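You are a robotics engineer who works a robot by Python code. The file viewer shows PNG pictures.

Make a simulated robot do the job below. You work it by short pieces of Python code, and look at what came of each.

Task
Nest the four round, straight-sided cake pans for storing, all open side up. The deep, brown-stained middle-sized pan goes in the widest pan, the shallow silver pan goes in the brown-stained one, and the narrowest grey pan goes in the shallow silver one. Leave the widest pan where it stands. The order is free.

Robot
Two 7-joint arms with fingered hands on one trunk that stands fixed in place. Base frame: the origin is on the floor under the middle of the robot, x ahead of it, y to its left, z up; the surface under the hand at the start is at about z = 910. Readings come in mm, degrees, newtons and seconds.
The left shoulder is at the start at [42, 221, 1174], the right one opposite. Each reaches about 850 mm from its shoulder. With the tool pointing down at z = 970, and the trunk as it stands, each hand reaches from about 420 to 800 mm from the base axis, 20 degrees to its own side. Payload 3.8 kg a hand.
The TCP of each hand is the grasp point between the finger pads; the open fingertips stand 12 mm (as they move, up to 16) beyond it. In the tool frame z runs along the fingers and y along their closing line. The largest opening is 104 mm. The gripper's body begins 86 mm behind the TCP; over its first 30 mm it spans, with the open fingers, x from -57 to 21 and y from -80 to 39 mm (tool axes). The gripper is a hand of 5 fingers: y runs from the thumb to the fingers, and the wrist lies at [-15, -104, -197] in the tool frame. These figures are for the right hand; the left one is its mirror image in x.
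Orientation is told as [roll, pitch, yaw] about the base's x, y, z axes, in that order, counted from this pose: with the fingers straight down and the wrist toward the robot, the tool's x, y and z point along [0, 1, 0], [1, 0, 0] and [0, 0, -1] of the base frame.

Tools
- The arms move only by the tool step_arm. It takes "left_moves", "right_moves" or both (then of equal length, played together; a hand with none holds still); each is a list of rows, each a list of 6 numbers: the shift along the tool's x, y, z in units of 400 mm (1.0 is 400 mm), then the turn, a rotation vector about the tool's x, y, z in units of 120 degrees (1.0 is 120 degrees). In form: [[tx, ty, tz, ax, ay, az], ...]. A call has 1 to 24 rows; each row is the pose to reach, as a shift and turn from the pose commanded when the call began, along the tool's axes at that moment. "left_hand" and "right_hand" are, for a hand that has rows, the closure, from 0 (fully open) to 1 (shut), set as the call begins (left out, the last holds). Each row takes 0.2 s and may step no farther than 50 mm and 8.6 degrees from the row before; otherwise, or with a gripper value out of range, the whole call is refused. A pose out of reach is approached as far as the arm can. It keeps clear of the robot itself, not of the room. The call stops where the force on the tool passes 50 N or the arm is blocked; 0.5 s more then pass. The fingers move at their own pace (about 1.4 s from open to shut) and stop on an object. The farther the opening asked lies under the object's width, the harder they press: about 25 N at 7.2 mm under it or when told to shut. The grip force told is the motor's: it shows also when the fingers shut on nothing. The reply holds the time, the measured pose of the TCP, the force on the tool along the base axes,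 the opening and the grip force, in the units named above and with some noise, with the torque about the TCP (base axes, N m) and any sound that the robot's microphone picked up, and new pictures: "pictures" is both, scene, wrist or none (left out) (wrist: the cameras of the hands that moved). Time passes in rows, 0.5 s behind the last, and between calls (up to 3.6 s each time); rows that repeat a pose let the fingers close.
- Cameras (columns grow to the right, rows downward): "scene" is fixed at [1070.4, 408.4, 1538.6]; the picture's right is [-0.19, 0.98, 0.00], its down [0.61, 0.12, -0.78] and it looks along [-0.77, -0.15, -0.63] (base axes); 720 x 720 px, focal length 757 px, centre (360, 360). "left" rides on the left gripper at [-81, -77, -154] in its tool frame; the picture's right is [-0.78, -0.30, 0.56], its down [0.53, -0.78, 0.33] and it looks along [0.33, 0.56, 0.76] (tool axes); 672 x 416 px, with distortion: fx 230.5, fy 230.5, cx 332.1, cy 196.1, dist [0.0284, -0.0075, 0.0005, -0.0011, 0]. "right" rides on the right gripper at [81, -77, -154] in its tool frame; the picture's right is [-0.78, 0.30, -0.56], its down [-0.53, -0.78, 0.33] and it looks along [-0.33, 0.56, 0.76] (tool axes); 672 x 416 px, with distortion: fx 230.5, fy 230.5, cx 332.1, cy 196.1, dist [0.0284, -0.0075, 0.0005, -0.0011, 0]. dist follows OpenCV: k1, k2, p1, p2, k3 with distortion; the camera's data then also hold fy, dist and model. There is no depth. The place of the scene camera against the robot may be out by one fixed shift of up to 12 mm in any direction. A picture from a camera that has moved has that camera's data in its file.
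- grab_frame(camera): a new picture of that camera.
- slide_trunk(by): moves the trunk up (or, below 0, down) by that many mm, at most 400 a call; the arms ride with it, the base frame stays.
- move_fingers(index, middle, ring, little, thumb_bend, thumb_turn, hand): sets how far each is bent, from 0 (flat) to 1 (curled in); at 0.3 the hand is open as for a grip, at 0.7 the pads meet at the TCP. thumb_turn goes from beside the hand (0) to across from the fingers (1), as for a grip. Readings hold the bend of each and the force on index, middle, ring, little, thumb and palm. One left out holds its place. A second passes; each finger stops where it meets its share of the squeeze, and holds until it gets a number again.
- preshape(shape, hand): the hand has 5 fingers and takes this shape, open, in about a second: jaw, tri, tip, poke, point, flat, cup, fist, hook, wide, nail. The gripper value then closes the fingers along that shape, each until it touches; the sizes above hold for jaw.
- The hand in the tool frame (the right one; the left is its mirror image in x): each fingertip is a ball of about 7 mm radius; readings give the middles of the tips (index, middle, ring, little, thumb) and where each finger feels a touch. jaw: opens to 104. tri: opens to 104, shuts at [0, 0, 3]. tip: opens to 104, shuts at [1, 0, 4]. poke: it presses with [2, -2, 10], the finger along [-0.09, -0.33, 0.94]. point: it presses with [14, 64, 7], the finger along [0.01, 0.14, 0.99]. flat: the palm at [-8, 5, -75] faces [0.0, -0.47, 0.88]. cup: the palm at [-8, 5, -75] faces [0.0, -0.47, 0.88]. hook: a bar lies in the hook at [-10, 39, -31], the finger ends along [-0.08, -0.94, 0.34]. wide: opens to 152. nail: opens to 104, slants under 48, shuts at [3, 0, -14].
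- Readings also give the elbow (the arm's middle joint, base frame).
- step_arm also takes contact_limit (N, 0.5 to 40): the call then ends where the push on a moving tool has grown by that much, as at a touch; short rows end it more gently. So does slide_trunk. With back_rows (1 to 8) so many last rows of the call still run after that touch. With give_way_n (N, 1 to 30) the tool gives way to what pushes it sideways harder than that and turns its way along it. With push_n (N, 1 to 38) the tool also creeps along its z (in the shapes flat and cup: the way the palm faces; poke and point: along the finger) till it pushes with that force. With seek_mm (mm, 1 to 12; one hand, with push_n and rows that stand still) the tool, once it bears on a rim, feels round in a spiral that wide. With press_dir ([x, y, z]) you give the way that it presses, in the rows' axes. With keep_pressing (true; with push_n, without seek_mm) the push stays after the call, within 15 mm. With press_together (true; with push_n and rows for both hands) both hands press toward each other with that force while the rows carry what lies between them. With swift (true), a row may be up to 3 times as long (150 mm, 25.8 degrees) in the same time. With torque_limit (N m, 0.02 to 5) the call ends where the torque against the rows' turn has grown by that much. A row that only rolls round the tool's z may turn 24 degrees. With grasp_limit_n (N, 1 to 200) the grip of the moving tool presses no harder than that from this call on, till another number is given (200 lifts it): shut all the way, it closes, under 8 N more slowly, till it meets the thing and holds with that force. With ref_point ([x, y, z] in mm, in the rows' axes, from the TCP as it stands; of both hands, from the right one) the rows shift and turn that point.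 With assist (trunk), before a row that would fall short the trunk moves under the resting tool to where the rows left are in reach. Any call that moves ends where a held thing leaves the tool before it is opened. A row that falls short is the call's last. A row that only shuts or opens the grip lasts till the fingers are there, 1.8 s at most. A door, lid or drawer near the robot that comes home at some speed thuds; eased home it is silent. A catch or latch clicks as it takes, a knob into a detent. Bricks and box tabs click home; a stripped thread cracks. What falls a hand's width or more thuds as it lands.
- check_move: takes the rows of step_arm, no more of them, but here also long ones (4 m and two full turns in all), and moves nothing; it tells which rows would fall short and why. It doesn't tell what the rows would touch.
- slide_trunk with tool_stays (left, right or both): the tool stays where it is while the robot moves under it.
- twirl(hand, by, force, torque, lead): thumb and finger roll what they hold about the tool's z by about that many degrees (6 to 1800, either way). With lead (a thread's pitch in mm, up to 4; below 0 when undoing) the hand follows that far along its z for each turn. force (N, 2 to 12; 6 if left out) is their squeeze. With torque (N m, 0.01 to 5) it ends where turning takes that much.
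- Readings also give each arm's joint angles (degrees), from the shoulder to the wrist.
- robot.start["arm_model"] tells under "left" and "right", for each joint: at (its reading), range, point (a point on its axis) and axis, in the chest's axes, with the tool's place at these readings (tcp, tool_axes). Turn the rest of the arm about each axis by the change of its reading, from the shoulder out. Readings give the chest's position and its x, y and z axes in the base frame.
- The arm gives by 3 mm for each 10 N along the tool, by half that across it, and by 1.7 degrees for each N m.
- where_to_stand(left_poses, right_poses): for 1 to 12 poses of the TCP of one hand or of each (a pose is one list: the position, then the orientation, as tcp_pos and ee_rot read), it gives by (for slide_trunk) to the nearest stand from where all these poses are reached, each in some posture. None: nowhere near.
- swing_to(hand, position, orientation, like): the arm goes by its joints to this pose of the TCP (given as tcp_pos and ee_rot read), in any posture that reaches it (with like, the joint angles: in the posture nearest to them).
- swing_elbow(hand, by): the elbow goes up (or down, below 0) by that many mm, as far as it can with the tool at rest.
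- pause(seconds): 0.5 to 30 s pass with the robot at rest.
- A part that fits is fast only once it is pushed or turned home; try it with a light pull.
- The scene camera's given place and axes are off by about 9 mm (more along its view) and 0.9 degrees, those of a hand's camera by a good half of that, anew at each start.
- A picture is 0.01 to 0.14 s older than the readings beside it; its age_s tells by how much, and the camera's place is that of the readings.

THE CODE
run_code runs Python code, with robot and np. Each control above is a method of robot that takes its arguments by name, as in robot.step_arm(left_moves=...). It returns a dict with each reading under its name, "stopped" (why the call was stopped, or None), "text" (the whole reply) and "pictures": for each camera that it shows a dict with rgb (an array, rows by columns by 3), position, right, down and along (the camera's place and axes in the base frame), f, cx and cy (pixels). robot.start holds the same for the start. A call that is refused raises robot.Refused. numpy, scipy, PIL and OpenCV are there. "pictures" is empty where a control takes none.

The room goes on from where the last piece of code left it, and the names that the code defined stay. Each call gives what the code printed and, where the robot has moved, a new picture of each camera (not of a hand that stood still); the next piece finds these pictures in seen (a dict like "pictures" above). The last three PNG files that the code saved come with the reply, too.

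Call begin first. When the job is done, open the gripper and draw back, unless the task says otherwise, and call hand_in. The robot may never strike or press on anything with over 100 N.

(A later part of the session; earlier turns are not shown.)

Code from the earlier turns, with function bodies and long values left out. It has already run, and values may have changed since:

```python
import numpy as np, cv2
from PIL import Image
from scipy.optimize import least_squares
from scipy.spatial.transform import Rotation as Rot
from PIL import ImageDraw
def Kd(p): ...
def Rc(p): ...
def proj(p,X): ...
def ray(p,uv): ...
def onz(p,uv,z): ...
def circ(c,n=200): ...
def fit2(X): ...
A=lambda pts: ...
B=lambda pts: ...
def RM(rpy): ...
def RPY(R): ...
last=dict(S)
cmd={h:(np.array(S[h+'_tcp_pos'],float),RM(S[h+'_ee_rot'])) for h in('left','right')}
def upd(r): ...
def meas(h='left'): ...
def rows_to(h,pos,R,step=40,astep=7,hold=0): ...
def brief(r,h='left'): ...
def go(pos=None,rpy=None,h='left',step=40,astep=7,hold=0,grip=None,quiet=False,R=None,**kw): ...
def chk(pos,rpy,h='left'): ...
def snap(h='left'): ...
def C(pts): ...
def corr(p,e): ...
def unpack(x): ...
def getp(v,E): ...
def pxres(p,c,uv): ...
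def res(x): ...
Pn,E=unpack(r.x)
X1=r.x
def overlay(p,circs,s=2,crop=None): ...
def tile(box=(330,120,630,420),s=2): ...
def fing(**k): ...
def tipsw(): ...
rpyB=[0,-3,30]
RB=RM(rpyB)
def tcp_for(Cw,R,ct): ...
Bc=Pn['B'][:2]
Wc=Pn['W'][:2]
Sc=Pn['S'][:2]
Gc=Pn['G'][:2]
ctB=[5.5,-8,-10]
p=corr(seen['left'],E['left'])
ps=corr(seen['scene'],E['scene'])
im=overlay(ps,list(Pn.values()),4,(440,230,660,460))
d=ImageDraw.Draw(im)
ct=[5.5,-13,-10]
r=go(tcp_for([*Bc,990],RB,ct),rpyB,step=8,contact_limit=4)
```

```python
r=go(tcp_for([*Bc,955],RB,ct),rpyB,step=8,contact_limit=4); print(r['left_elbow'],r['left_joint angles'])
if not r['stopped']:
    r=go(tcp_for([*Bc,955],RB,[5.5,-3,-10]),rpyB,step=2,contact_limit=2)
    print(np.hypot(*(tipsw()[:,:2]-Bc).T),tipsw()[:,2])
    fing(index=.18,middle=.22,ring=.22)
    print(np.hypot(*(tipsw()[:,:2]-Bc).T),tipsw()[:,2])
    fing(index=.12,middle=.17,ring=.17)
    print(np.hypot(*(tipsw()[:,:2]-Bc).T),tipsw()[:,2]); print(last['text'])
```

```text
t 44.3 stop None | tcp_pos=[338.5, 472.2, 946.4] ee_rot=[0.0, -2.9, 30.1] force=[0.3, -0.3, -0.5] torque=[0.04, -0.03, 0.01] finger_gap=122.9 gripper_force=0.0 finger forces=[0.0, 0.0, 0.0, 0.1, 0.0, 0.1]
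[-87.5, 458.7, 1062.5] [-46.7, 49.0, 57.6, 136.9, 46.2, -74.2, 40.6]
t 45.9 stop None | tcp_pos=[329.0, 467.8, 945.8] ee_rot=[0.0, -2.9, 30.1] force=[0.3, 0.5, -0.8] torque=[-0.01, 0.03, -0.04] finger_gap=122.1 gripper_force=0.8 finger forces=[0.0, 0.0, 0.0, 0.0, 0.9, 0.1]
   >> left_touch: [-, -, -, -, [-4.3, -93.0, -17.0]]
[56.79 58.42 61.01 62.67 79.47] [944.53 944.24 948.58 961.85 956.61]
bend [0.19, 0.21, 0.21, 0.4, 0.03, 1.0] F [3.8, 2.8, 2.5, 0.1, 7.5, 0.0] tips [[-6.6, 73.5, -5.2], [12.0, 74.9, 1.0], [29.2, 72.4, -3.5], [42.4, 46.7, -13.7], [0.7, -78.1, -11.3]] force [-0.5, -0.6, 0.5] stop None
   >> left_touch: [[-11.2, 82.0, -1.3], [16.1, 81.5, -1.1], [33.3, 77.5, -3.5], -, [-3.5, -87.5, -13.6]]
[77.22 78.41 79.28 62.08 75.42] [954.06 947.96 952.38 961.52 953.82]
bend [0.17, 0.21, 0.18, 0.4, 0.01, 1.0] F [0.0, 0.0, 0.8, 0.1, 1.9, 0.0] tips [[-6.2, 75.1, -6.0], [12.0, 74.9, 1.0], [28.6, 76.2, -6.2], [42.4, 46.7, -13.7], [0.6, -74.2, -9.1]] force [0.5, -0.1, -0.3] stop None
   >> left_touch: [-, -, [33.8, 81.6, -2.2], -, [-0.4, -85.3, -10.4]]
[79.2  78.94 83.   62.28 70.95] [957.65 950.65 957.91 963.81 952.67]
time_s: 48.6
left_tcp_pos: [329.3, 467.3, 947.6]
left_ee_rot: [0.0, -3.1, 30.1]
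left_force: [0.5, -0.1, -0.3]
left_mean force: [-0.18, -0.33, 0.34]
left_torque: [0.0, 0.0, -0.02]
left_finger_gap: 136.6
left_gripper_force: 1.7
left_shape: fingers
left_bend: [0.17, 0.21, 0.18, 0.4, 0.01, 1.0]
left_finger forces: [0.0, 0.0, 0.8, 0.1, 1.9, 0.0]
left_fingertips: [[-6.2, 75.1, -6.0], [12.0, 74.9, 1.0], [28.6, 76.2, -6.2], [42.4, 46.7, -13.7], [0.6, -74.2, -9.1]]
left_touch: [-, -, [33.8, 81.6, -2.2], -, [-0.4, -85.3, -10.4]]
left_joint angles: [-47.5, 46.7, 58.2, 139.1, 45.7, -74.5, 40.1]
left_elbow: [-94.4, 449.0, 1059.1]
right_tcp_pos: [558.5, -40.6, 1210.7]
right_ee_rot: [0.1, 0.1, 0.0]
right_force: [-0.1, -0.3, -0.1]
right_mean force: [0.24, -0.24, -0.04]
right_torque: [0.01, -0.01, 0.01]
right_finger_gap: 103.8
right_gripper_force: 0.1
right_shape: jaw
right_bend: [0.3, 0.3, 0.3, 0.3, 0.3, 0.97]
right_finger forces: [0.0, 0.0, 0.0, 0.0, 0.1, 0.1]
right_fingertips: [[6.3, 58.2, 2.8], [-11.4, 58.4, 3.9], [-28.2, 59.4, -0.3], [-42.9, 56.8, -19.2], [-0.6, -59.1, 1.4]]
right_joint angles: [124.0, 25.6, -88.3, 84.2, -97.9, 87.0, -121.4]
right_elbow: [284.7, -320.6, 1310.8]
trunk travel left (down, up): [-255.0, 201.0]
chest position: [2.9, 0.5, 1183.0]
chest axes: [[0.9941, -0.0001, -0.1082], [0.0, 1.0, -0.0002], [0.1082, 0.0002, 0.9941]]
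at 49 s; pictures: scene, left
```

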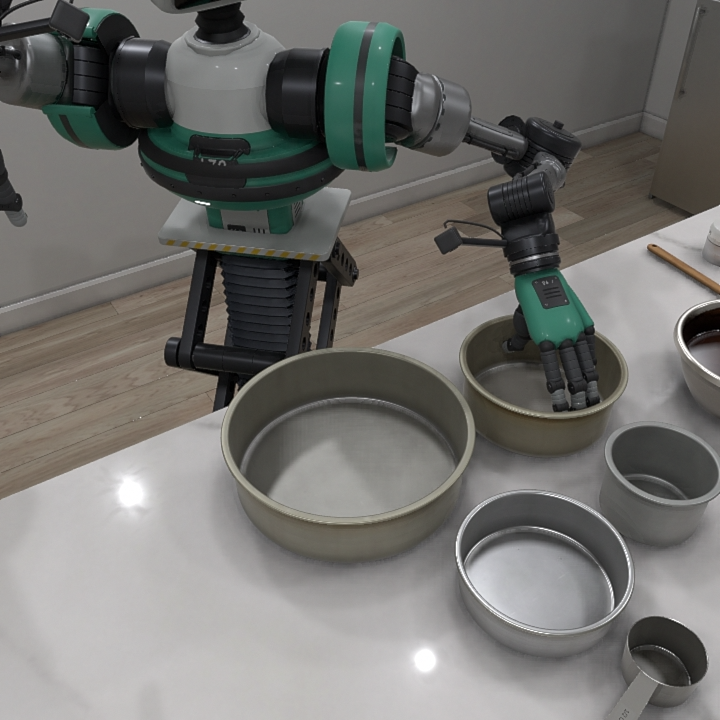

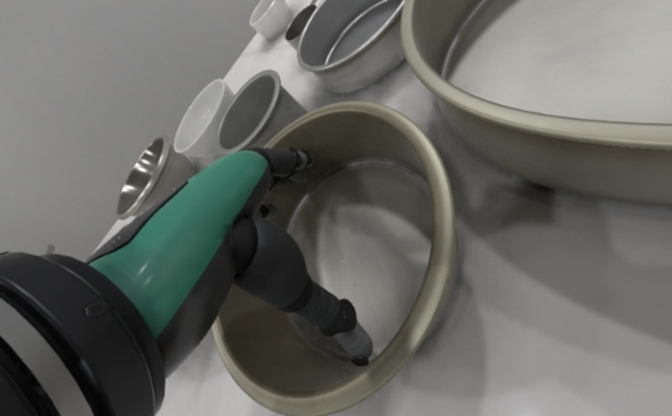

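```python
fing(index=.08,middle=.12,ring=.10,thumb_bend=0.0)
r=upd(robot.pause(seconds=1.5)); brief(r); print(r['left_fingertips'],r['left_bend'])
```

```text
bend [0.1, 0.13, 0.12, 0.4, 0.06, 1.0] F [1.7, 0.7, 3.2, 0.1, 6.8, 0.0] tips [[-8.6, 83.5, -12.1], [11.2, 87.0, -4.0], [30.5, 84.3, -12.0], [42.4, 46.7, -13.7], [11.5, -70.1, -5.4]] force [-0.2, 0.5, 0.5] stop None
   >> left_touch: [[-13.7, 92.2, -10.9], [13.6, 94.4, -0.1], [35.6, 90.8, -7.7], -, [12.0, -78.1, -3.1]]
t 52.1 stop None | tcp_pos=[328.7, 466.0, 945.9] ee_rot=[-0.1, -3.3, 30.1] force=[0.3, 0.6, -0.6] torque=[0.08, -0.15, 0.01] finger_gap=139.8 gripper_force=5.1 finger forces=[3.6, 1.4, 0.6, 0.0, 5.8, 0.0]
   >> left_touch: [[-13.4, 92.9, -12.4], [12.8, 95.0, -0.1], [33.5, 93.9, -9.9], -, [17.1, -76.4, -3.8]]
[[-10.4, 84.9, -12.2], [11.1, 88.1, -4.6], [30.4, 86.5, -13.7], [42.4, 46.7, -13.7], [15.4, -67.3, -6.1]] [0.09, 0.13, 0.1, 0.4, 0.11, 1.0]
at 52 s; pictures: scene, left
```

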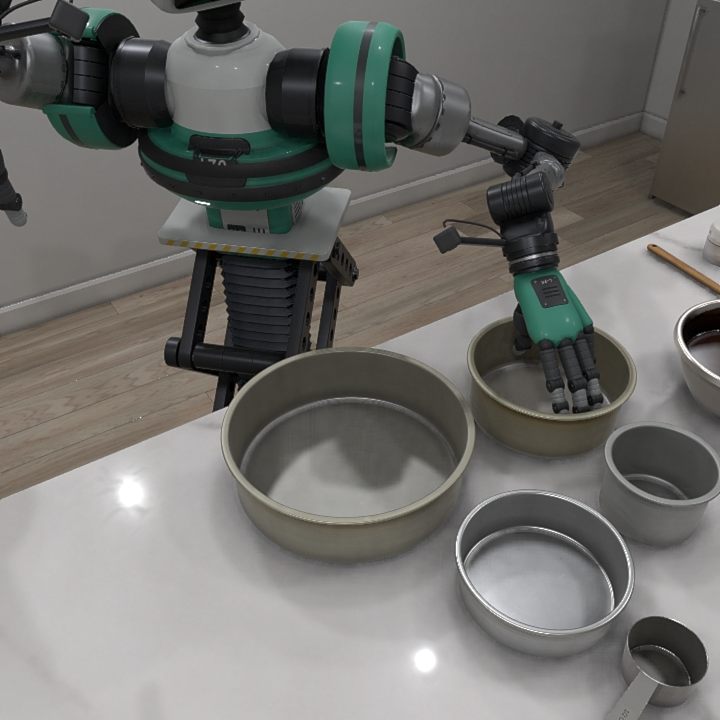

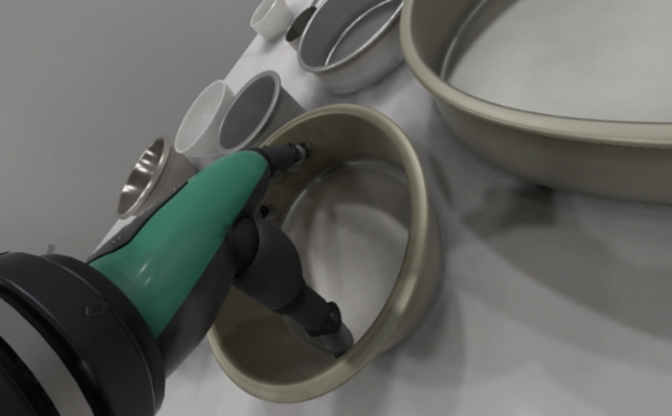

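```python
def pz(s=1.0):
    r=upd(robot.pause(seconds=s)); print('pos',r['left_tcp_pos'],'meanF',r.get('left_mean force'),'tq',r['left_torque'],'F',r['left_finger forces'],'tips',r['left_fingertips'])
    for l in r['text'].split('\n'):
        if any(w in l.lower() for w in('sound','heard','touch')): print('   >>',l)
    return r
pz()
p0=cmd['left'][0].copy()
go(p0+[0,0,10],step=2.5); pz(1.5); pz(1.5)
def zoom(box,s=4,name='a.png',cam='scene'):
    p=robot.grab_frame(camera=cam)['pictures'][cam]
    Image.fromarray(p['rgb']).crop(box).resize((int((box[2]-box[0])*s),int((box[3]-box[1])*s)),Image.LANCZOS).save(name); return p
```

```text
pos [328.8, 468.5, 946.0] meanF [-0.01, 0.32, 0.81] tq [0.17, -0.33, 0.04] F [4.5, 3.0, 4.7, 0.0, 14.8, 0.0] tips [[-9.9, 86.2, -12.7], [11.5, 88.4, -5.6], [28.5, 84.3, -12.6], [42.4, 46.7, -13.7], [5.4, -69.2, -5.1]]
   >> left_touch: [[-14.7, 94.6, -12.5], [14.5, 94.5, -1.4], [33.2, 91.0, -8.5], -, [2.7, -77.4, -4.0]]
t 54.6 stop None | tcp_pos=[329.7, 466.7, 955.4] ee_rot=[-0.1, -2.9, 30.1] force=[-0.5, -0.2, -2.7] torque=[-0.04, -0.01, -0.02] finger_gap=141.1 gripper_force=12.5 finger forces=[3.9, 3.9, 4.6, 0.0, 13.1, 0.0]
   >> left_touch: [[-12.6, 95.0, -13.7], [16.1, 96.0, -1.5], [32.9, 94.0, -10.8], -, [8.8, -77.1, -4.8]]
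pos [329.6, 466.0, 955.9] meanF [0.16, 0.09, -0.2] tq [0.09, -0.33, -0.1] F [8.1, 2.2, 0.0, 0.0, 9.9, 0.1] tips [[-5.9, 84.8, -13.4], [16.1, 90.8, -7.8], [27.8, 88.1, -14.3], [42.4, 46.7, -13.7], [23.6, -67.5, -8.6]]
   >> left_touch: [[-8.8, 92.5, -12.2], [16.0, 95.1, -4.4], -, -, [24.2, -77.0, -7.3]]
pos [329.5, 467.5, 957.2] meanF [-0.2, -0.11, 0.89] tq [0.17, -0.28, 0.03] F [4.1, 5.8, 0.2, 0.1, 10.6, 0.0] tips [[-6.3, 85.6, -12.1], [13.2, 88.3, -4.4], [28.9, 85.9, -12.4], [42.4, 46.7, -13.7], [19.7, -68.2, -7.6]]
   >> left_touch: [[-10.6, 93.6, -12.1], [9.0, 94.6, 0.3], -, -, [22.8, -77.2, -7.5]]
at 58 s; pictures: scene, left
```

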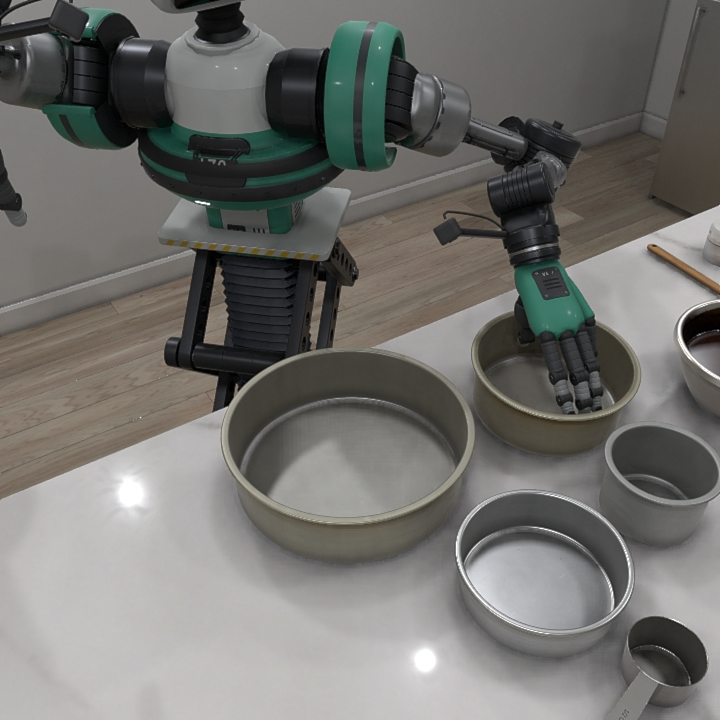

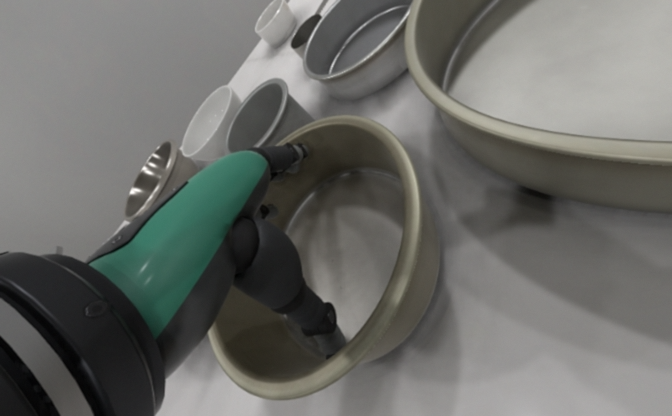

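```python
go(p0,step=2.5)
fing(index=.3,middle=.3,ring=.3,thumb_bend=0.25)
pz()
go(p0+[0,0,90],step=15)
p=snap('left'); ps=snap('scene')
overlay(corr(ps,E['scene']),list(Pn.values()),3,(400,230,720,560)).save('a.png')
```

```text
t 58.8 stop None | tcp_pos=[330.0, 465.1, 949.7] ee_rot=[-0.1, -3.7, 30.2] force=[-1.7, 0.0, 4.3] torque=[0.22, -0.43, 0.05] finger_gap=140.0 gripper_force=12.0 finger forces=[6.9, 6.4, 0.0, 0.0, 11.1, 0.0]
   >> left_touch: [[-12.3, 92.2, -10.8], [1.7, 93.7, 1.0], -, -, [22.4, -77.2, -7.1]]
bend [0.21, 0.2, 0.3, 0.4, 0.22, 1.0] F [0.0, 0.1, 0.0, 0.1, 0.1, 0.0] tips [[-7.9, 69.9, -2.9], [10.6, 75.0, 2.2], [28.2, 60.1, -0.1], [42.4, 46.7, -13.7], [31.8, -60.0, -6.9]] force [0.0, -0.5, -0.1] stop None
pos [329.6, 467.3, 946.4] meanF [0.02, -0.04, -0.24] tq [0.04, 0.0, 0.01] F [0.0, 0.0, 0.1, 0.0, 0.0, 0.0] tips [[-7.9, 69.9, -2.9], [10.6, 75.0, 2.2], [28.2, 60.1, -0.1], [42.4, 46.7, -13.7], [31.8, -60.0, -6.9]]
t 62.8 stop None | tcp_pos=[330.7, 466.8, 1035.9] ee_rot=[0.0, -2.9, 30.1] force=[-0.2, 0.1, 0.2] torque=[0.0, 0.0, 0.01] finger_gap=121.4 gripper_force=0.0 finger forces=[0.0, 0.0, 0.1, 0.0, 0.0, 0.0]
at 64 s; pictures: scene, left, a.png
```

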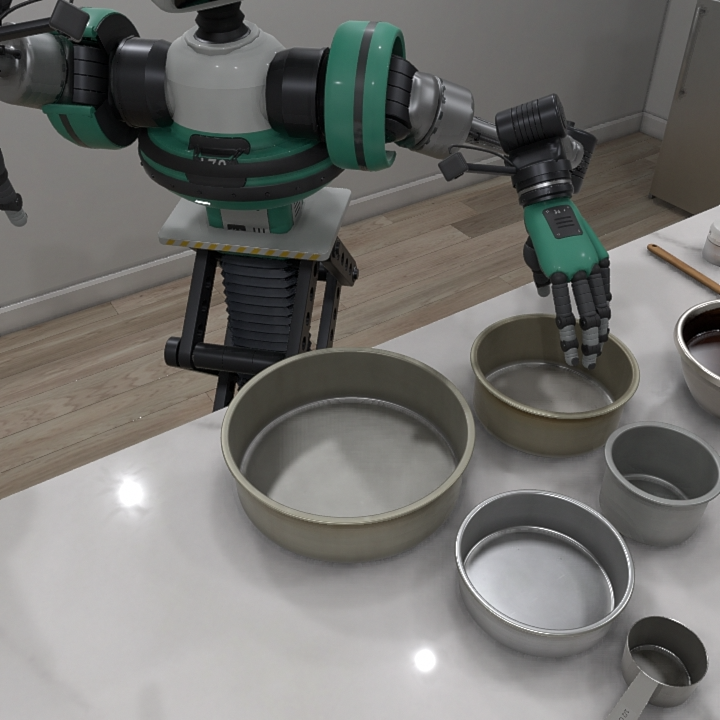

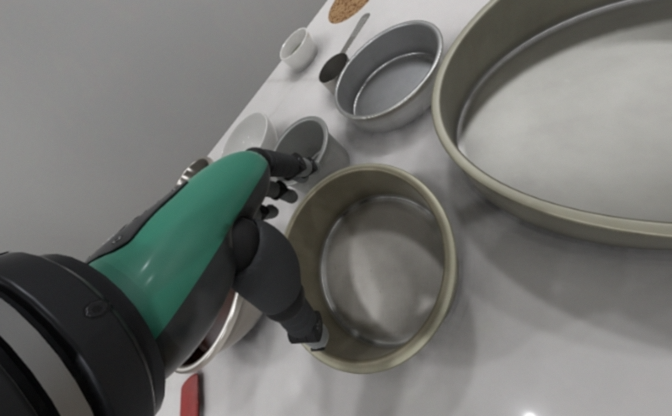

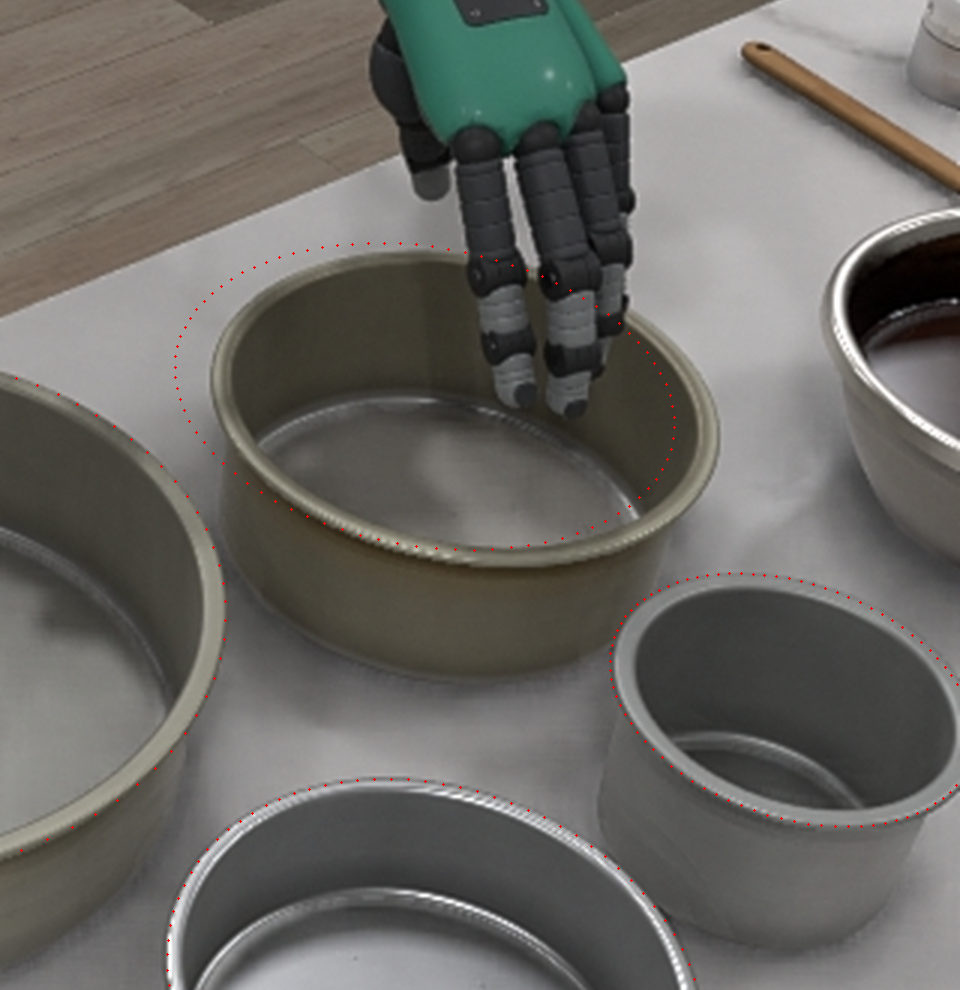

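```python
go([380,460,1130],[0,0,30])
upd(robot.preshape(shape='jaw',hand='left'))
r=go([560,380,1150],[0,-25,100]) if False else None
R_side=Rot.from_euler('y',-25,degrees=True).as_matrix()@RM([0,0,95])
r=go([600,380,1180],R=R_side); print(r['left_joint angles'],r['left_elbow'])
def rect(xp=0,s=3.0,yr=(-110,110),zr=(-140,30)):
    p=corr(robot.grab_frame(camera='scene')['pictures']['scene'],E['scene']); pos,R=meas()
    ys,zs=np.meshgrid(np.arange(yr[0],yr[1],1/s),np.arange(zr[0],zr[1],1/s))
    X=pos+np.stack([np.full_like(ys,xp),ys,zs],-1).reshape(-1,3)@R.T
    Xc=(X-p['position'])@Rc(p).T; uv=(Xc[:,:2]/Xc[:,2:]*p['f']+[p['cx'],p['cy']]).reshape(*ys.shape,2).astype(np.float32)
    im=cv2.remap(p['rgb'],uv[...,0],uv[...,1],cv2.INTER_CUBIC); im=(255*(im/255.)**.7).astype(np.uint8)
    for y in range(-100,101,20):
        for z in range(-140,30,20): cv2.circle(im,(int((y-yr[0])*s),int((z-zr[0])*s)),3 if y==0 and z==0 else 1,(255,0,0),-1)
    for t in last['left_fingertips']: cv2.circle(im,(int((t[1]-yr[0])*s),int((t[2]-zr[0])*s)),2,(0,255,0),-1)
    return im
tiles=[]
for g in (0.5,0.75,0.97):
    r=go(grip=g,hold=5,quiet=True); print(g,r['left_finger_gap'],r['left_fingertips']); tiles.append(rect(-3))
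r=go(grip=0.3,hold=5,quiet=True)
upd(robot.preshape(shape='wide',hand='left'))
for g in (0.1,0.2,0.3):
    r=go(grip=g,hold=5,quiet=True); print(g,r['left_finger_gap'],r['left_fingertips']); tiles.append(rect(-3))
Image.fromarray(np.vstack([np.hstack(tiles[:3]),np.hstack(tiles[3:])])).save('a.png')
```

```text
t 64.9 stop None | tcp_pos=[382.8, 458.5, 1132.5] ee_rot=[-0.1, -0.2, 30.2] force=[0.7, 0.5, 0.8] torque=[-0.02, 0.03, -0.02] finger_gap=121.5 gripper_force=0.2 finger forces=[0.0, 0.0, 0.1, 0.0, 0.0, 0.0]
t 68.5 stop None | tcp_pos=[603.0, 379.0, 1183.6] ee_rot=[-25.0, 1.9, 94.4] force=[-0.2, 0.3, 0.3] torque=[-0.02, -0.01, -0.01] finger_gap=99.0 gripper_force=0.1 finger forces=[0.0, 0.1, 0.0, 0.1, 0.1, 0.1]
[-46.7, 133.0, 66.6, 81.5, 71.0, -99.7, 127.2] [226.2, 417.5, 1300.2]
0.5 51.5 [[-6.0, 33.5, 3.7], [11.3, 33.9, 4.0], [26.4, 35.0, -0.1], [43.1, 35.5, -12.3], [0.7, -33.7, 2.8]]
0.75 26.8 [[-5.8, 19.7, 3.7], [10.6, 19.3, 2.4], [26.8, 20.2, -0.2], [43.4, 22.8, -12.1], [0.2, -20.8, 3.1]]
0.97 2.2 [[-6.2, 8.2, 3.9], [10.6, 10.0, 3.6], [26.7, 8.7, -0.4], [43.0, 12.0, -11.6], [-0.1, -9.9, 3.0]]
0.1 136.9 [[-7.1, 75.0, -8.2], [10.4, 76.2, -5.6], [27.1, 75.9, -10.0], [44.0, 70.9, -30.8], [0.6, -76.3, -7.4]]
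0.2 122.4 [[-4.9, 67.1, -1.4], [11.3, 68.3, -1.3], [26.5, 68.6, -4.3], [42.8, 66.1, -25.4], [0.6, -68.2, -2.3]]
0.3 104.2 [[-5.6, 54.2, 4.2], [11.4, 59.0, 3.3], [27.1, 61.2, -0.4], [43.0, 58.0, -19.8], [-0.3, -60.8, 0.8]]
at 85 s; pictures: scene, left, a.png
```

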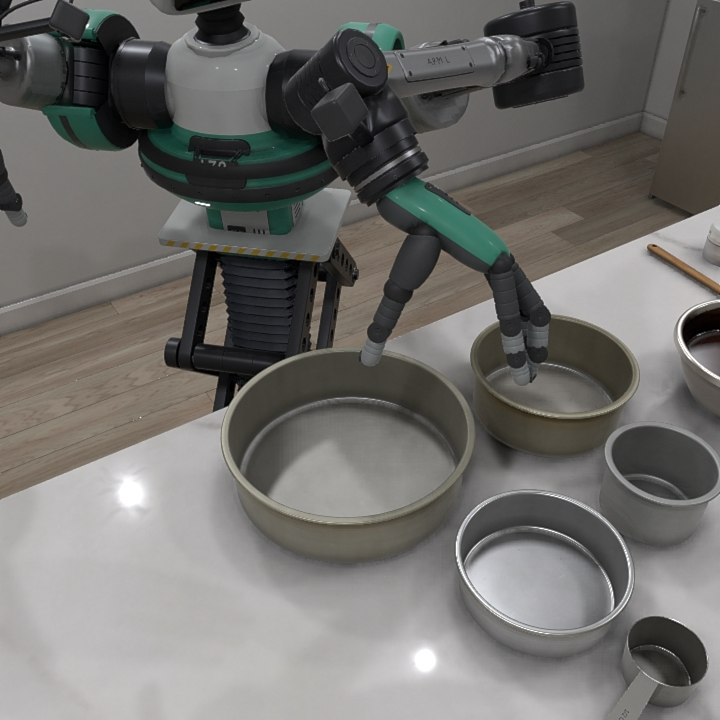

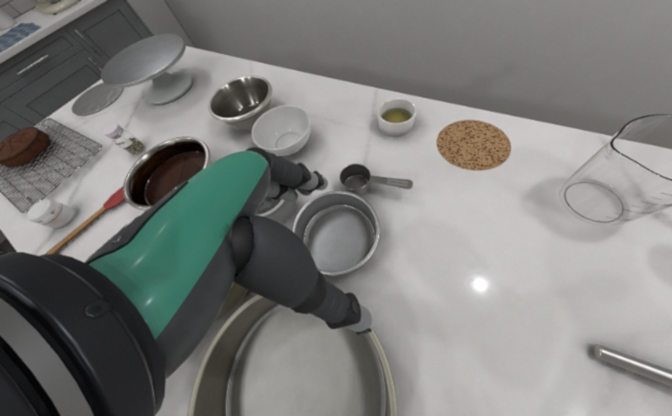

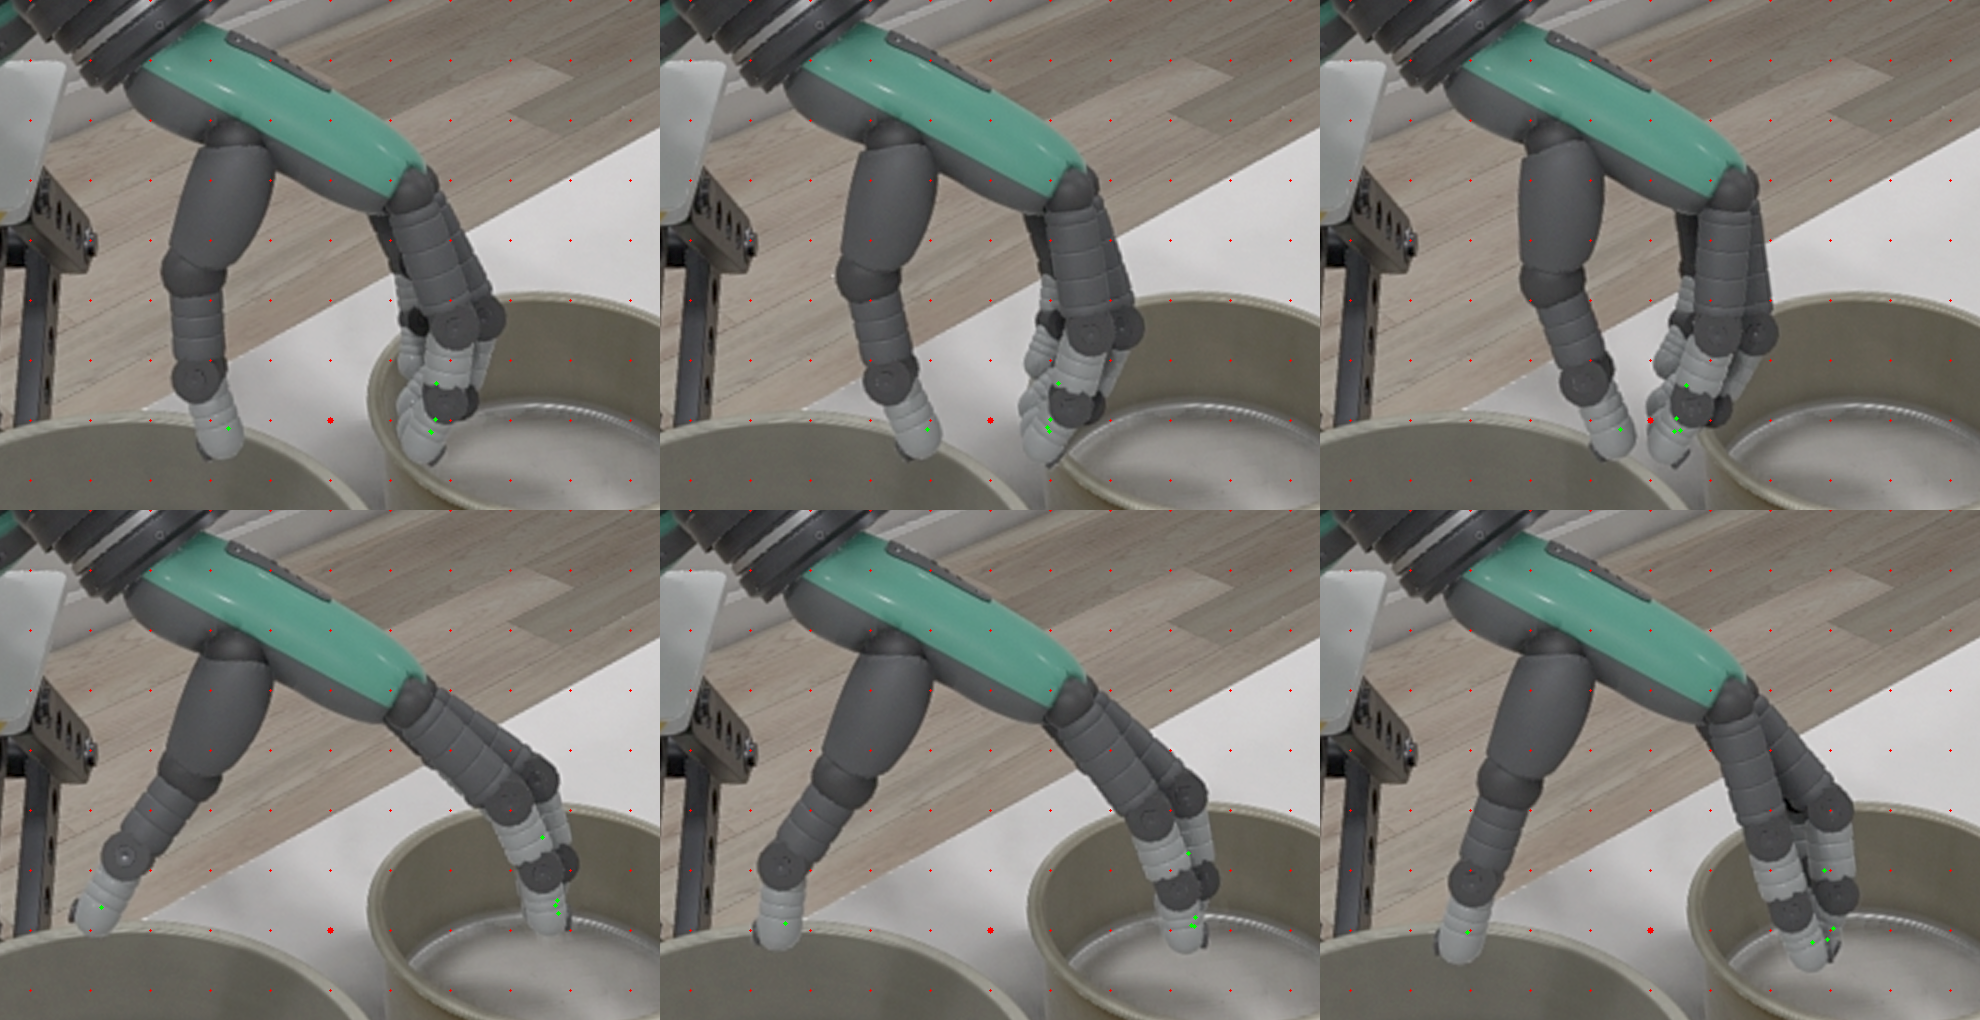

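```python
def res2(x): return np.r_[res(x),(x[2]-984.5)/0.5]
r=least_squares(res2,X1,loss='soft_l1'); Pn,E=unpack(r.x); print(Pn,E)
SC=getp('scene',E)
def Z(pts,off,s): return (np.array(pts,float)+.5)/s-.5+off
def fitc(p,uv,z,r,c0): 
    q=least_squares(lambda c:pxres(p,np.r_[c,z,r],uv),c0); return q.x,np.std(q.fun)
Bc,e=fitc(SC,Z([(211,378),(420,250),(720,432),(510,568)],[400,230],3),Pn['B'][2],Pn['B'][3],Pn['B'][:2]); print(Bc,e)
Wc=Pn['W'][:2].copy(); Sc=Pn['S'][:2].copy(); Gc=Pn['G'][:2].copy()
rpyB=[0,-1,30]; RB=RM(rpyB); ct=[10,0,-8]
go([450,450,1150],[0,0,45])
r=go(tcp_for([*Bc,1060],RB,ct),rpyB,grip=0.27); print(r['left_elbow'],r['left_joint angles'])
r=go(tcp_for([*Bc,1015],RB,ct),rpyB,step=15); print(r['left_elbow'],r['left_joint angles'],np.hypot(*(tipsw()[:,:2]-Bc).T))
p=corr(snap('left'),E['left'])
overlay(p,[np.r_[Bc,Pn['B'][2:]],Pn['W'],Pn['S'],Pn['G']],3,(230,100,560,416)).save('a.png')
```

```text
{'W': array([480.14, 268.33, 984.42, 136.13]), 'B': array([323.64, 469.59, 984.91,  97.56]), 'S': array([594.14, 480.78, 959.12,  82.53]), 'G': array([471.09, 594.88, 985.07,  58.92])} {'left': array([-1.86,  0.24,  1.46,  0.61, -0.41, -0.62]), 'right': array([-0.55, -2.57, -8.18, -0.09,  0.23, -0.15]), 'scene': array([ -7.28, -14.96,   2.38,  -0.07,   0.54,   0.35])}
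[328.74 485.43] 0.25354158938756993
t 86.7 stop None | tcp_pos=[449.2, 449.1, 1153.3] ee_rot=[0.2, -0.1, 44.9] force=[-0.5, -0.4, 0.0] torque=[0.01, 0.01, -0.01] finger_gap=104.2 gripper_force=0.0 finger forces=[0.1, 0.1, 0.0, 0.0, 0.1, 0.0]
t 88.0 stop None | tcp_pos=[332.4, 477.4, 1054.1] ee_rot=[0.0, -1.4, 30.3] force=[-0.2, 0.4, -0.2] torque=[0.0, 0.01, 0.01] finger_gap=106.5 gripper_force=0.0 finger forces=[0.0, 0.0, 0.1, 0.0, 0.0, 0.0]
[-40.6, 480.2, 1067.2] [-33.9, 56.4, 68.8, 134.7, 60.7, -94.3, 36.6]
t 89.2 stop None | tcp_pos=[334.3, 476.4, 1008.1] ee_rot=[-0.1, -1.0, 30.3] force=[-0.2, -0.6, 1.1] torque=[0.0, -0.02, 0.02] finger_gap=107.7 gripper_force=0.1 finger forces=[0.0, 0.0, 0.0, 0.1, 0.0, 0.0]
[-59.8, 468.8, 1056.5] [-38.1, 52.2, 64.4, 135.9, 55.5, -87.5, 36.7] [62.77 63.27 64.97 68.21 63.54]
at 90 s; pictures: scene, left, a.png
```

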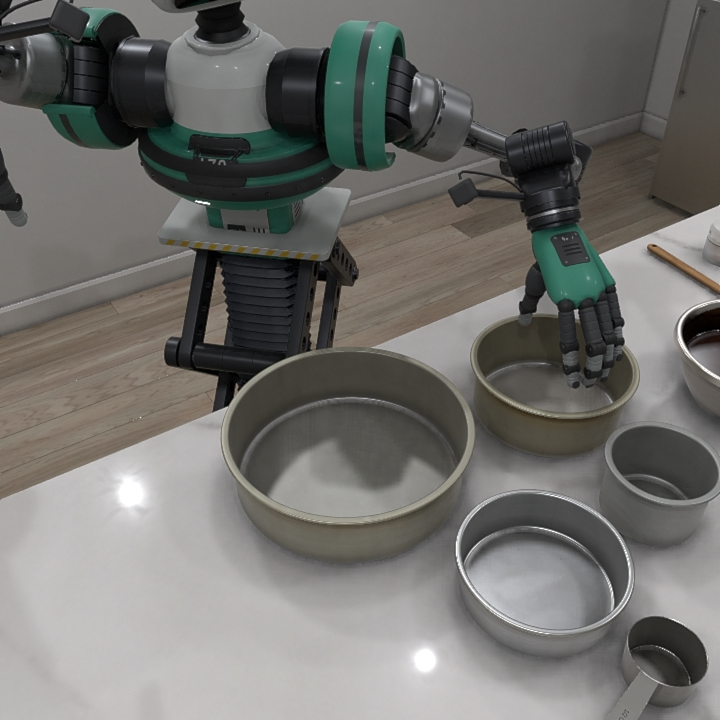

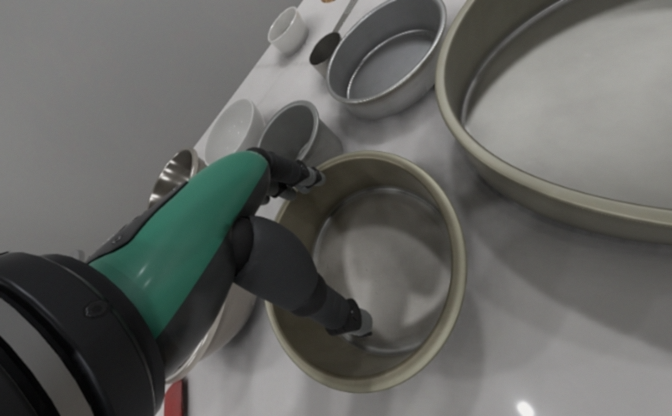

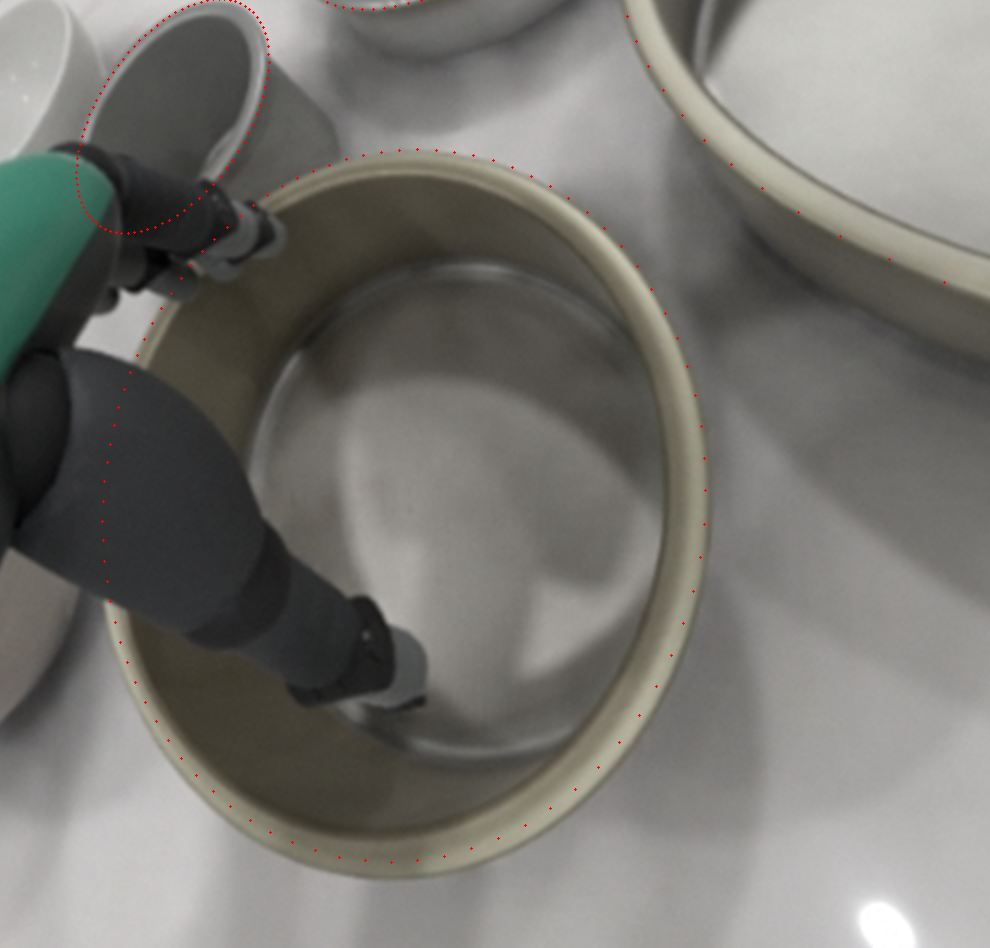

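```python
Bc=Bc+[-1,0]
r=go(tcp_for([*Bc,950],RB,ct),rpyB,step=8,contact_limit=4); print(r['left_elbow'])
if not r['stopped']:
    for g in (0.15,0.07,0.0):
        r=go(grip=g,hold=2,quiet=True); print(g,r['left_finger_gap'],r['stopped']); pz(0.5)
    pz(1.5)
```

```text
t 92.7 stop None | tcp_pos=[334.7, 475.7, 944.5] ee_rot=[-0.1, -1.0, 30.3] force=[0.7, 0.1, -0.6] torque=[0.02, -0.01, -0.04] finger_gap=107.7 gripper_force=0.1 finger forces=[0.0, 0.0, 0.0, 0.1, 0.0, 0.0]
[-83.0, 447.5, 1044.5]
0.15 129.6 None
pos [334.7, 475.8, 944.6] meanF [0.1, -0.22, -0.27] tq [0.01, -0.02, 0.01] F [0.0, 0.0, 0.0, 0.1, 0.0, 0.0] tips [[-6.2, 71.0, -5.6], [10.7, 71.1, -4.6], [27.5, 72.3, -6.1], [42.9, 68.7, -28.1], [0.1, -72.6, -5.7]]
0.07 144.3 None
pos [334.5, 475.5, 944.8] meanF [-0.24, -0.01, 0.03] tq [0.02, 0.0, 0.02] F [0.0, 0.0, 0.0, 0.6, 0.1, 0.1] tips [[-6.4, 70.5, -5.8], [10.8, 73.0, -6.5], [27.7, 77.7, -12.2], [44.2, 72.6, -33.4], [0.4, -67.6, -3.3]]
   >> left_touch: [-, -, -, [48.1, 80.3, -32.6], -]
0.0 149.4 None
pos [334.6, 475.8, 944.1] meanF [-0.53, -0.04, -1.23] tq [0.03, 0.06, 0.04] F [5.2, 16.7, 4.8, 13.7, 38.9, 0.0] tips [[-6.2, 80.5, -12.5], [10.8, 79.8, -12.5], [27.0, 83.2, -17.5], [45.7, 76.2, -36.5], [3.0, -71.1, -7.0]]
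   >> left_touch: [[-9.8, 87.1, -8.3], [10.8, 90.2, -28.0], [31.2, 89.5, -19.0], [49.2, 83.7, -36.3], [-1.1, -79.7, -7.0]]
pos [334.6, 475.8, 944.2] meanF [-0.41, -0.01, -1.36] tq [0.01, 0.21, 0.0] F [8.0, 16.6, 3.3, 19.6, 45.8, 0.0] tips [[-6.7, 82.8, -13.9], [11.1, 83.7, -13.7], [27.3, 84.5, -17.3], [46.3, 78.0, -39.4], [2.8, -69.6, -6.7]]
   >> left_touch: [[-8.8, 88.7, -8.5], [12.0, 93.1, -29.9], [30.2, 90.9, -19.5], [50.1, 84.0, -36.3], [-1.5, -78.9, -6.6]]
at 100 s; pictures: scene, left
```

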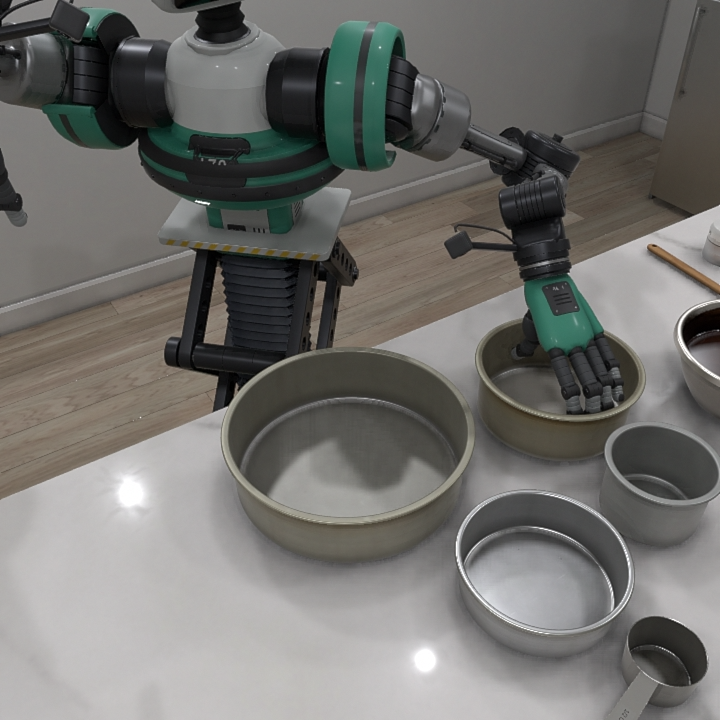

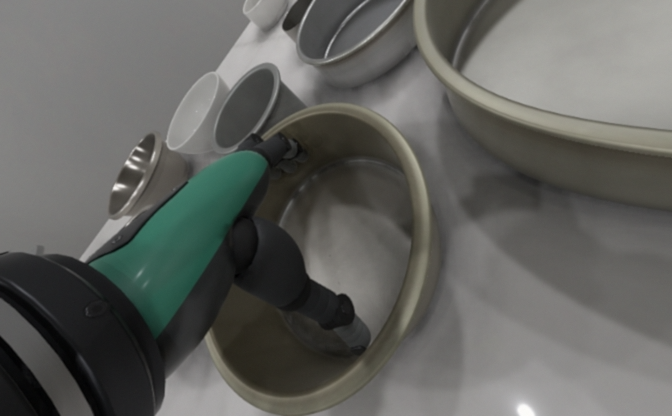

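```python
r=go(grip=0.0,hold=2,grasp_limit_n=18); pz(1.0)
r=go(grip=0.03,hold=2); pz(0.5); pz(1.5)
```

```text
t 100.5 stop None | tcp_pos=[334.6, 476.0, 944.4] ee_rot=[0.1, -0.8, 30.3] force=[0.1, -0.1, -0.4] torque=[0.03, 0.12, 0.01] finger_gap=149.9 gripper_force=0.1 finger forces=[7.1, 19.4, 3.9, 15.4, 44.0, 0.1]
   >> left_touch: [[-9.7, 88.9, -9.3], [12.2, 92.5, -31.1], [31.4, 90.9, -18.3], [50.2, 84.5, -36.3], [-2.1, -79.2, -6.0]]
pos [334.6, 475.8, 944.4] meanF [0.15, 0.18, -0.25] tq [0.11, 0.13, 0.0] F [6.7, 19.2, 2.7, 16.7, 44.2, 0.0] tips [[-7.0, 82.7, -15.5], [11.1, 83.7, -13.7], [26.9, 84.1, -18.3], [45.6, 77.4, -37.5], [2.8, -69.6, -6.7]]
   >> left_touch: [[-9.8, 89.2, -9.7], [10.8, 93.6, -29.6], [30.5, 91.2, -19.5], [49.9, 83.8, -37.1], [-2.1, -79.4, -5.6]]
t 102.8 stop None | tcp_pos=[335.0, 476.0, 944.8] ee_rot=[-0.1, -1.4, 30.3] force=[1.7, 0.7, 0.9] torque=[0.2, -0.24, -0.01] finger_gap=146.3 gripper_force=1.4 finger forces=[0.1, 3.0, 0.1, 1.9, 6.0, 0.0]
   >> left_touch: [-, [11.5, 91.0, -27.1], -, [49.0, 81.5, -32.9], [-3.2, -80.7, -6.6]]
pos [335.1, 476.0, 944.9] meanF [1.09, 1.05, 0.49] tq [0.18, -0.26, -0.05] F [0.1, 3.8, 0.0, 1.7, 6.7, 0.1] tips [[-5.8, 79.8, -11.9], [9.9, 77.8, -11.1], [26.3, 81.9, -15.3], [45.0, 74.0, -34.8], [1.1, -71.7, -6.8]]
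   >> left_touch: [-, [11.0, 90.5, -26.6], -, [49.2, 81.8, -33.9], [-3.3, -81.5, -6.1]]
pos [335.1, 476.0, 944.9] meanF [0.99, 0.44, 0.55] tq [0.2, -0.26, -0.03] F [0.1, 4.1, 0.0, 1.5, 6.8, 0.0] tips [[-5.8, 79.8, -11.9], [11.5, 77.7, -11.1], [26.3, 81.9, -15.3], [45.0, 74.0, -34.8], [1.1, -71.7, -6.8]]
   >> left_touch: [-, [11.9, 90.7, -26.5], -, [48.7, 82.7, -34.2], [-2.7, -81.2, -5.8]]
at 105 s; pictures: scene
```

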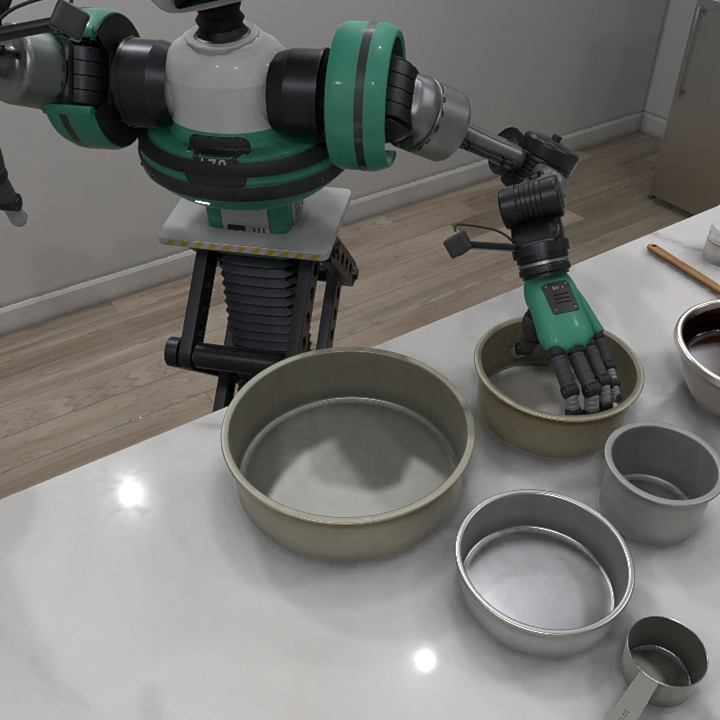

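```python
r=go(grip=0.008,hold=2); pz(0.5); pz(1.5); pz(2)
```

```text
t 105.9 stop None | tcp_pos=[334.9, 476.0, 945.0] ee_rot=[-0.1, -1.5, 30.3] force=[0.8, 0.5, 0.8] torque=[0.2, -0.22, -0.01] finger_gap=149.6 gripper_force=0.1 finger forces=[2.9, 7.5, 2.7, 5.3, 18.8, 0.1]
   >> left_touch: [[-10.0, 85.9, -6.9], [10.4, 90.6, -27.2], [30.8, 87.3, -17.8], [49.1, 81.9, -35.1], [-2.2, -81.0, -7.6]]
pos [334.4, 477.7, 944.0] meanF [0.96, 0.82, 0.99] tq [0.21, -0.21, 0.0] F [4.0, 11.3, 3.1, 8.2, 28.1, 0.1] tips [[-6.1, 80.5, -12.5], [10.8, 77.8, -11.0], [26.8, 81.3, -14.7], [44.8, 74.3, -34.5], [2.1, -73.4, -7.9]]
   >> left_touch: [[-10.7, 86.1, -7.9], [11.5, 91.1, -27.4], [31.0, 88.0, -18.5], [49.7, 81.6, -35.3], [-2.0, -82.4, -7.7]]
pos [334.2, 477.0, 944.9] meanF [-0.26, 0.26, 1.26] tq [0.25, 0.0, 0.08] F [6.5, 15.9, 4.8, 14.0, 39.8, 0.1] tips [[-6.5, 81.6, -13.8], [11.0, 81.1, -11.4], [28.3, 82.9, -15.8], [44.5, 75.8, -36.0], [-0.2, -71.0, -7.1]]
   >> left_touch: [[-9.2, 88.0, -8.6], [11.4, 91.1, -28.0], [30.8, 87.9, -18.6], [49.1, 82.9, -35.1], [-3.4, -80.4, -6.2]]
pos [334.4, 477.2, 944.7] meanF [-0.26, -0.32, -0.3] tq [0.21, -0.01, 0.02] F [6.5, 17.7, 3.1, 17.3, 42.8, 0.0] tips [[-6.0, 83.4, -15.3], [11.0, 82.9, -13.1], [27.3, 83.9, -15.7], [44.7, 76.4, -37.7], [-1.6, -69.7, -5.0]]
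   >> left_touch: [[-9.9, 89.3, -9.7], [11.7, 93.1, -29.9], [29.9, 89.3, -17.0], [48.9, 83.3, -36.5], [-4.9, -79.8, -4.9]]
at 110 s; pictures: scene, left
```

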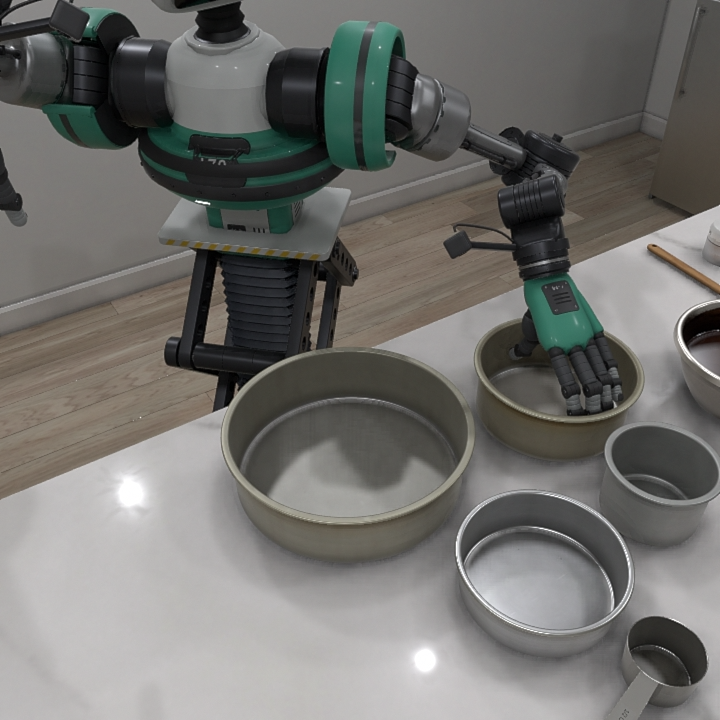

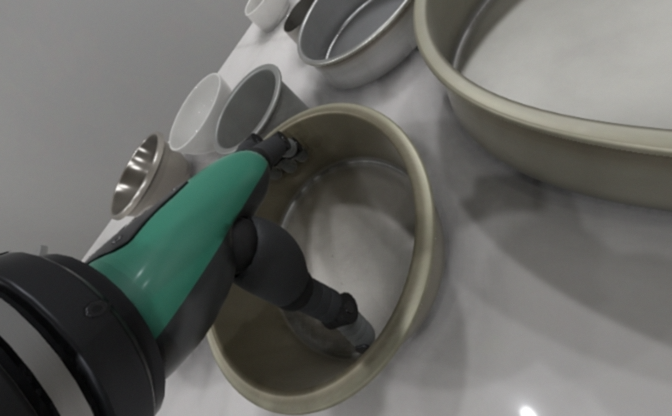

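```python
p0=cmd['left'][0].copy()
pa=robot.grab_frame(camera='left')['pictures']['left']
go(p0+[0,0,15],step=3); pz(1.5); pz(2)
pb=robot.grab_frame(camera='left')['pictures']['left']
Image.fromarray(np.hstack([pa['rgb'][80:,180:480],pb['rgb'][80:,180:480]])).resize((1800,1008),Image.LANCZOS).save('a.png')
```

```text
t 111.4 stop None | tcp_pos=[333.3, 476.0, 957.2] ee_rot=[-0.2, -1.0, 30.3] force=[-0.8, -0.5, -1.7] torque=[-0.02, 0.0, 0.03] finger_gap=149.3 gripper_force=0.1 finger forces=[7.3, 20.3, 6.1, 0.0, 34.3, 0.0]
   >> left_touch: [[-11.8, 86.2, -8.5], [11.2, 91.1, -28.1], [31.5, 88.5, -16.8], -, [-9.0, -81.0, -7.6]]
pos [333.3, 476.0, 957.1] meanF [0.03, -0.12, -2.64] tq [-0.05, -0.02, -0.05] F [10.1, 19.8, 6.5, 0.0, 37.1, 0.0] tips [[-6.3, 81.9, -12.8], [11.5, 81.6, -12.2], [27.6, 82.6, -15.5], [46.0, 76.6, -38.2], [-0.8, -72.2, -6.6]]
   >> left_touch: [[-10.3, 88.0, -8.3], [10.9, 91.7, -29.5], [30.7, 89.0, -15.7], -, [-5.0, -81.0, -6.9]]
pos [333.3, 476.0, 957.1] meanF [0.12, 0.04, -2.59] tq [-0.02, 0.01, 0.0] F [12.1, 20.2, 6.0, 0.1, 38.7, 0.0] tips [[-5.9, 82.5, -13.6], [11.5, 81.6, -12.2], [26.9, 82.8, -16.8], [46.0, 76.6, -38.2], [-3.1, -71.2, -5.8]]
   >> left_touch: [[-10.5, 88.0, -8.6], [12.6, 91.3, -29.5], [30.6, 87.8, -16.4], -, [-7.2, -80.1, -6.5]]
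at 115 s; pictures: scene, left, a.png
```

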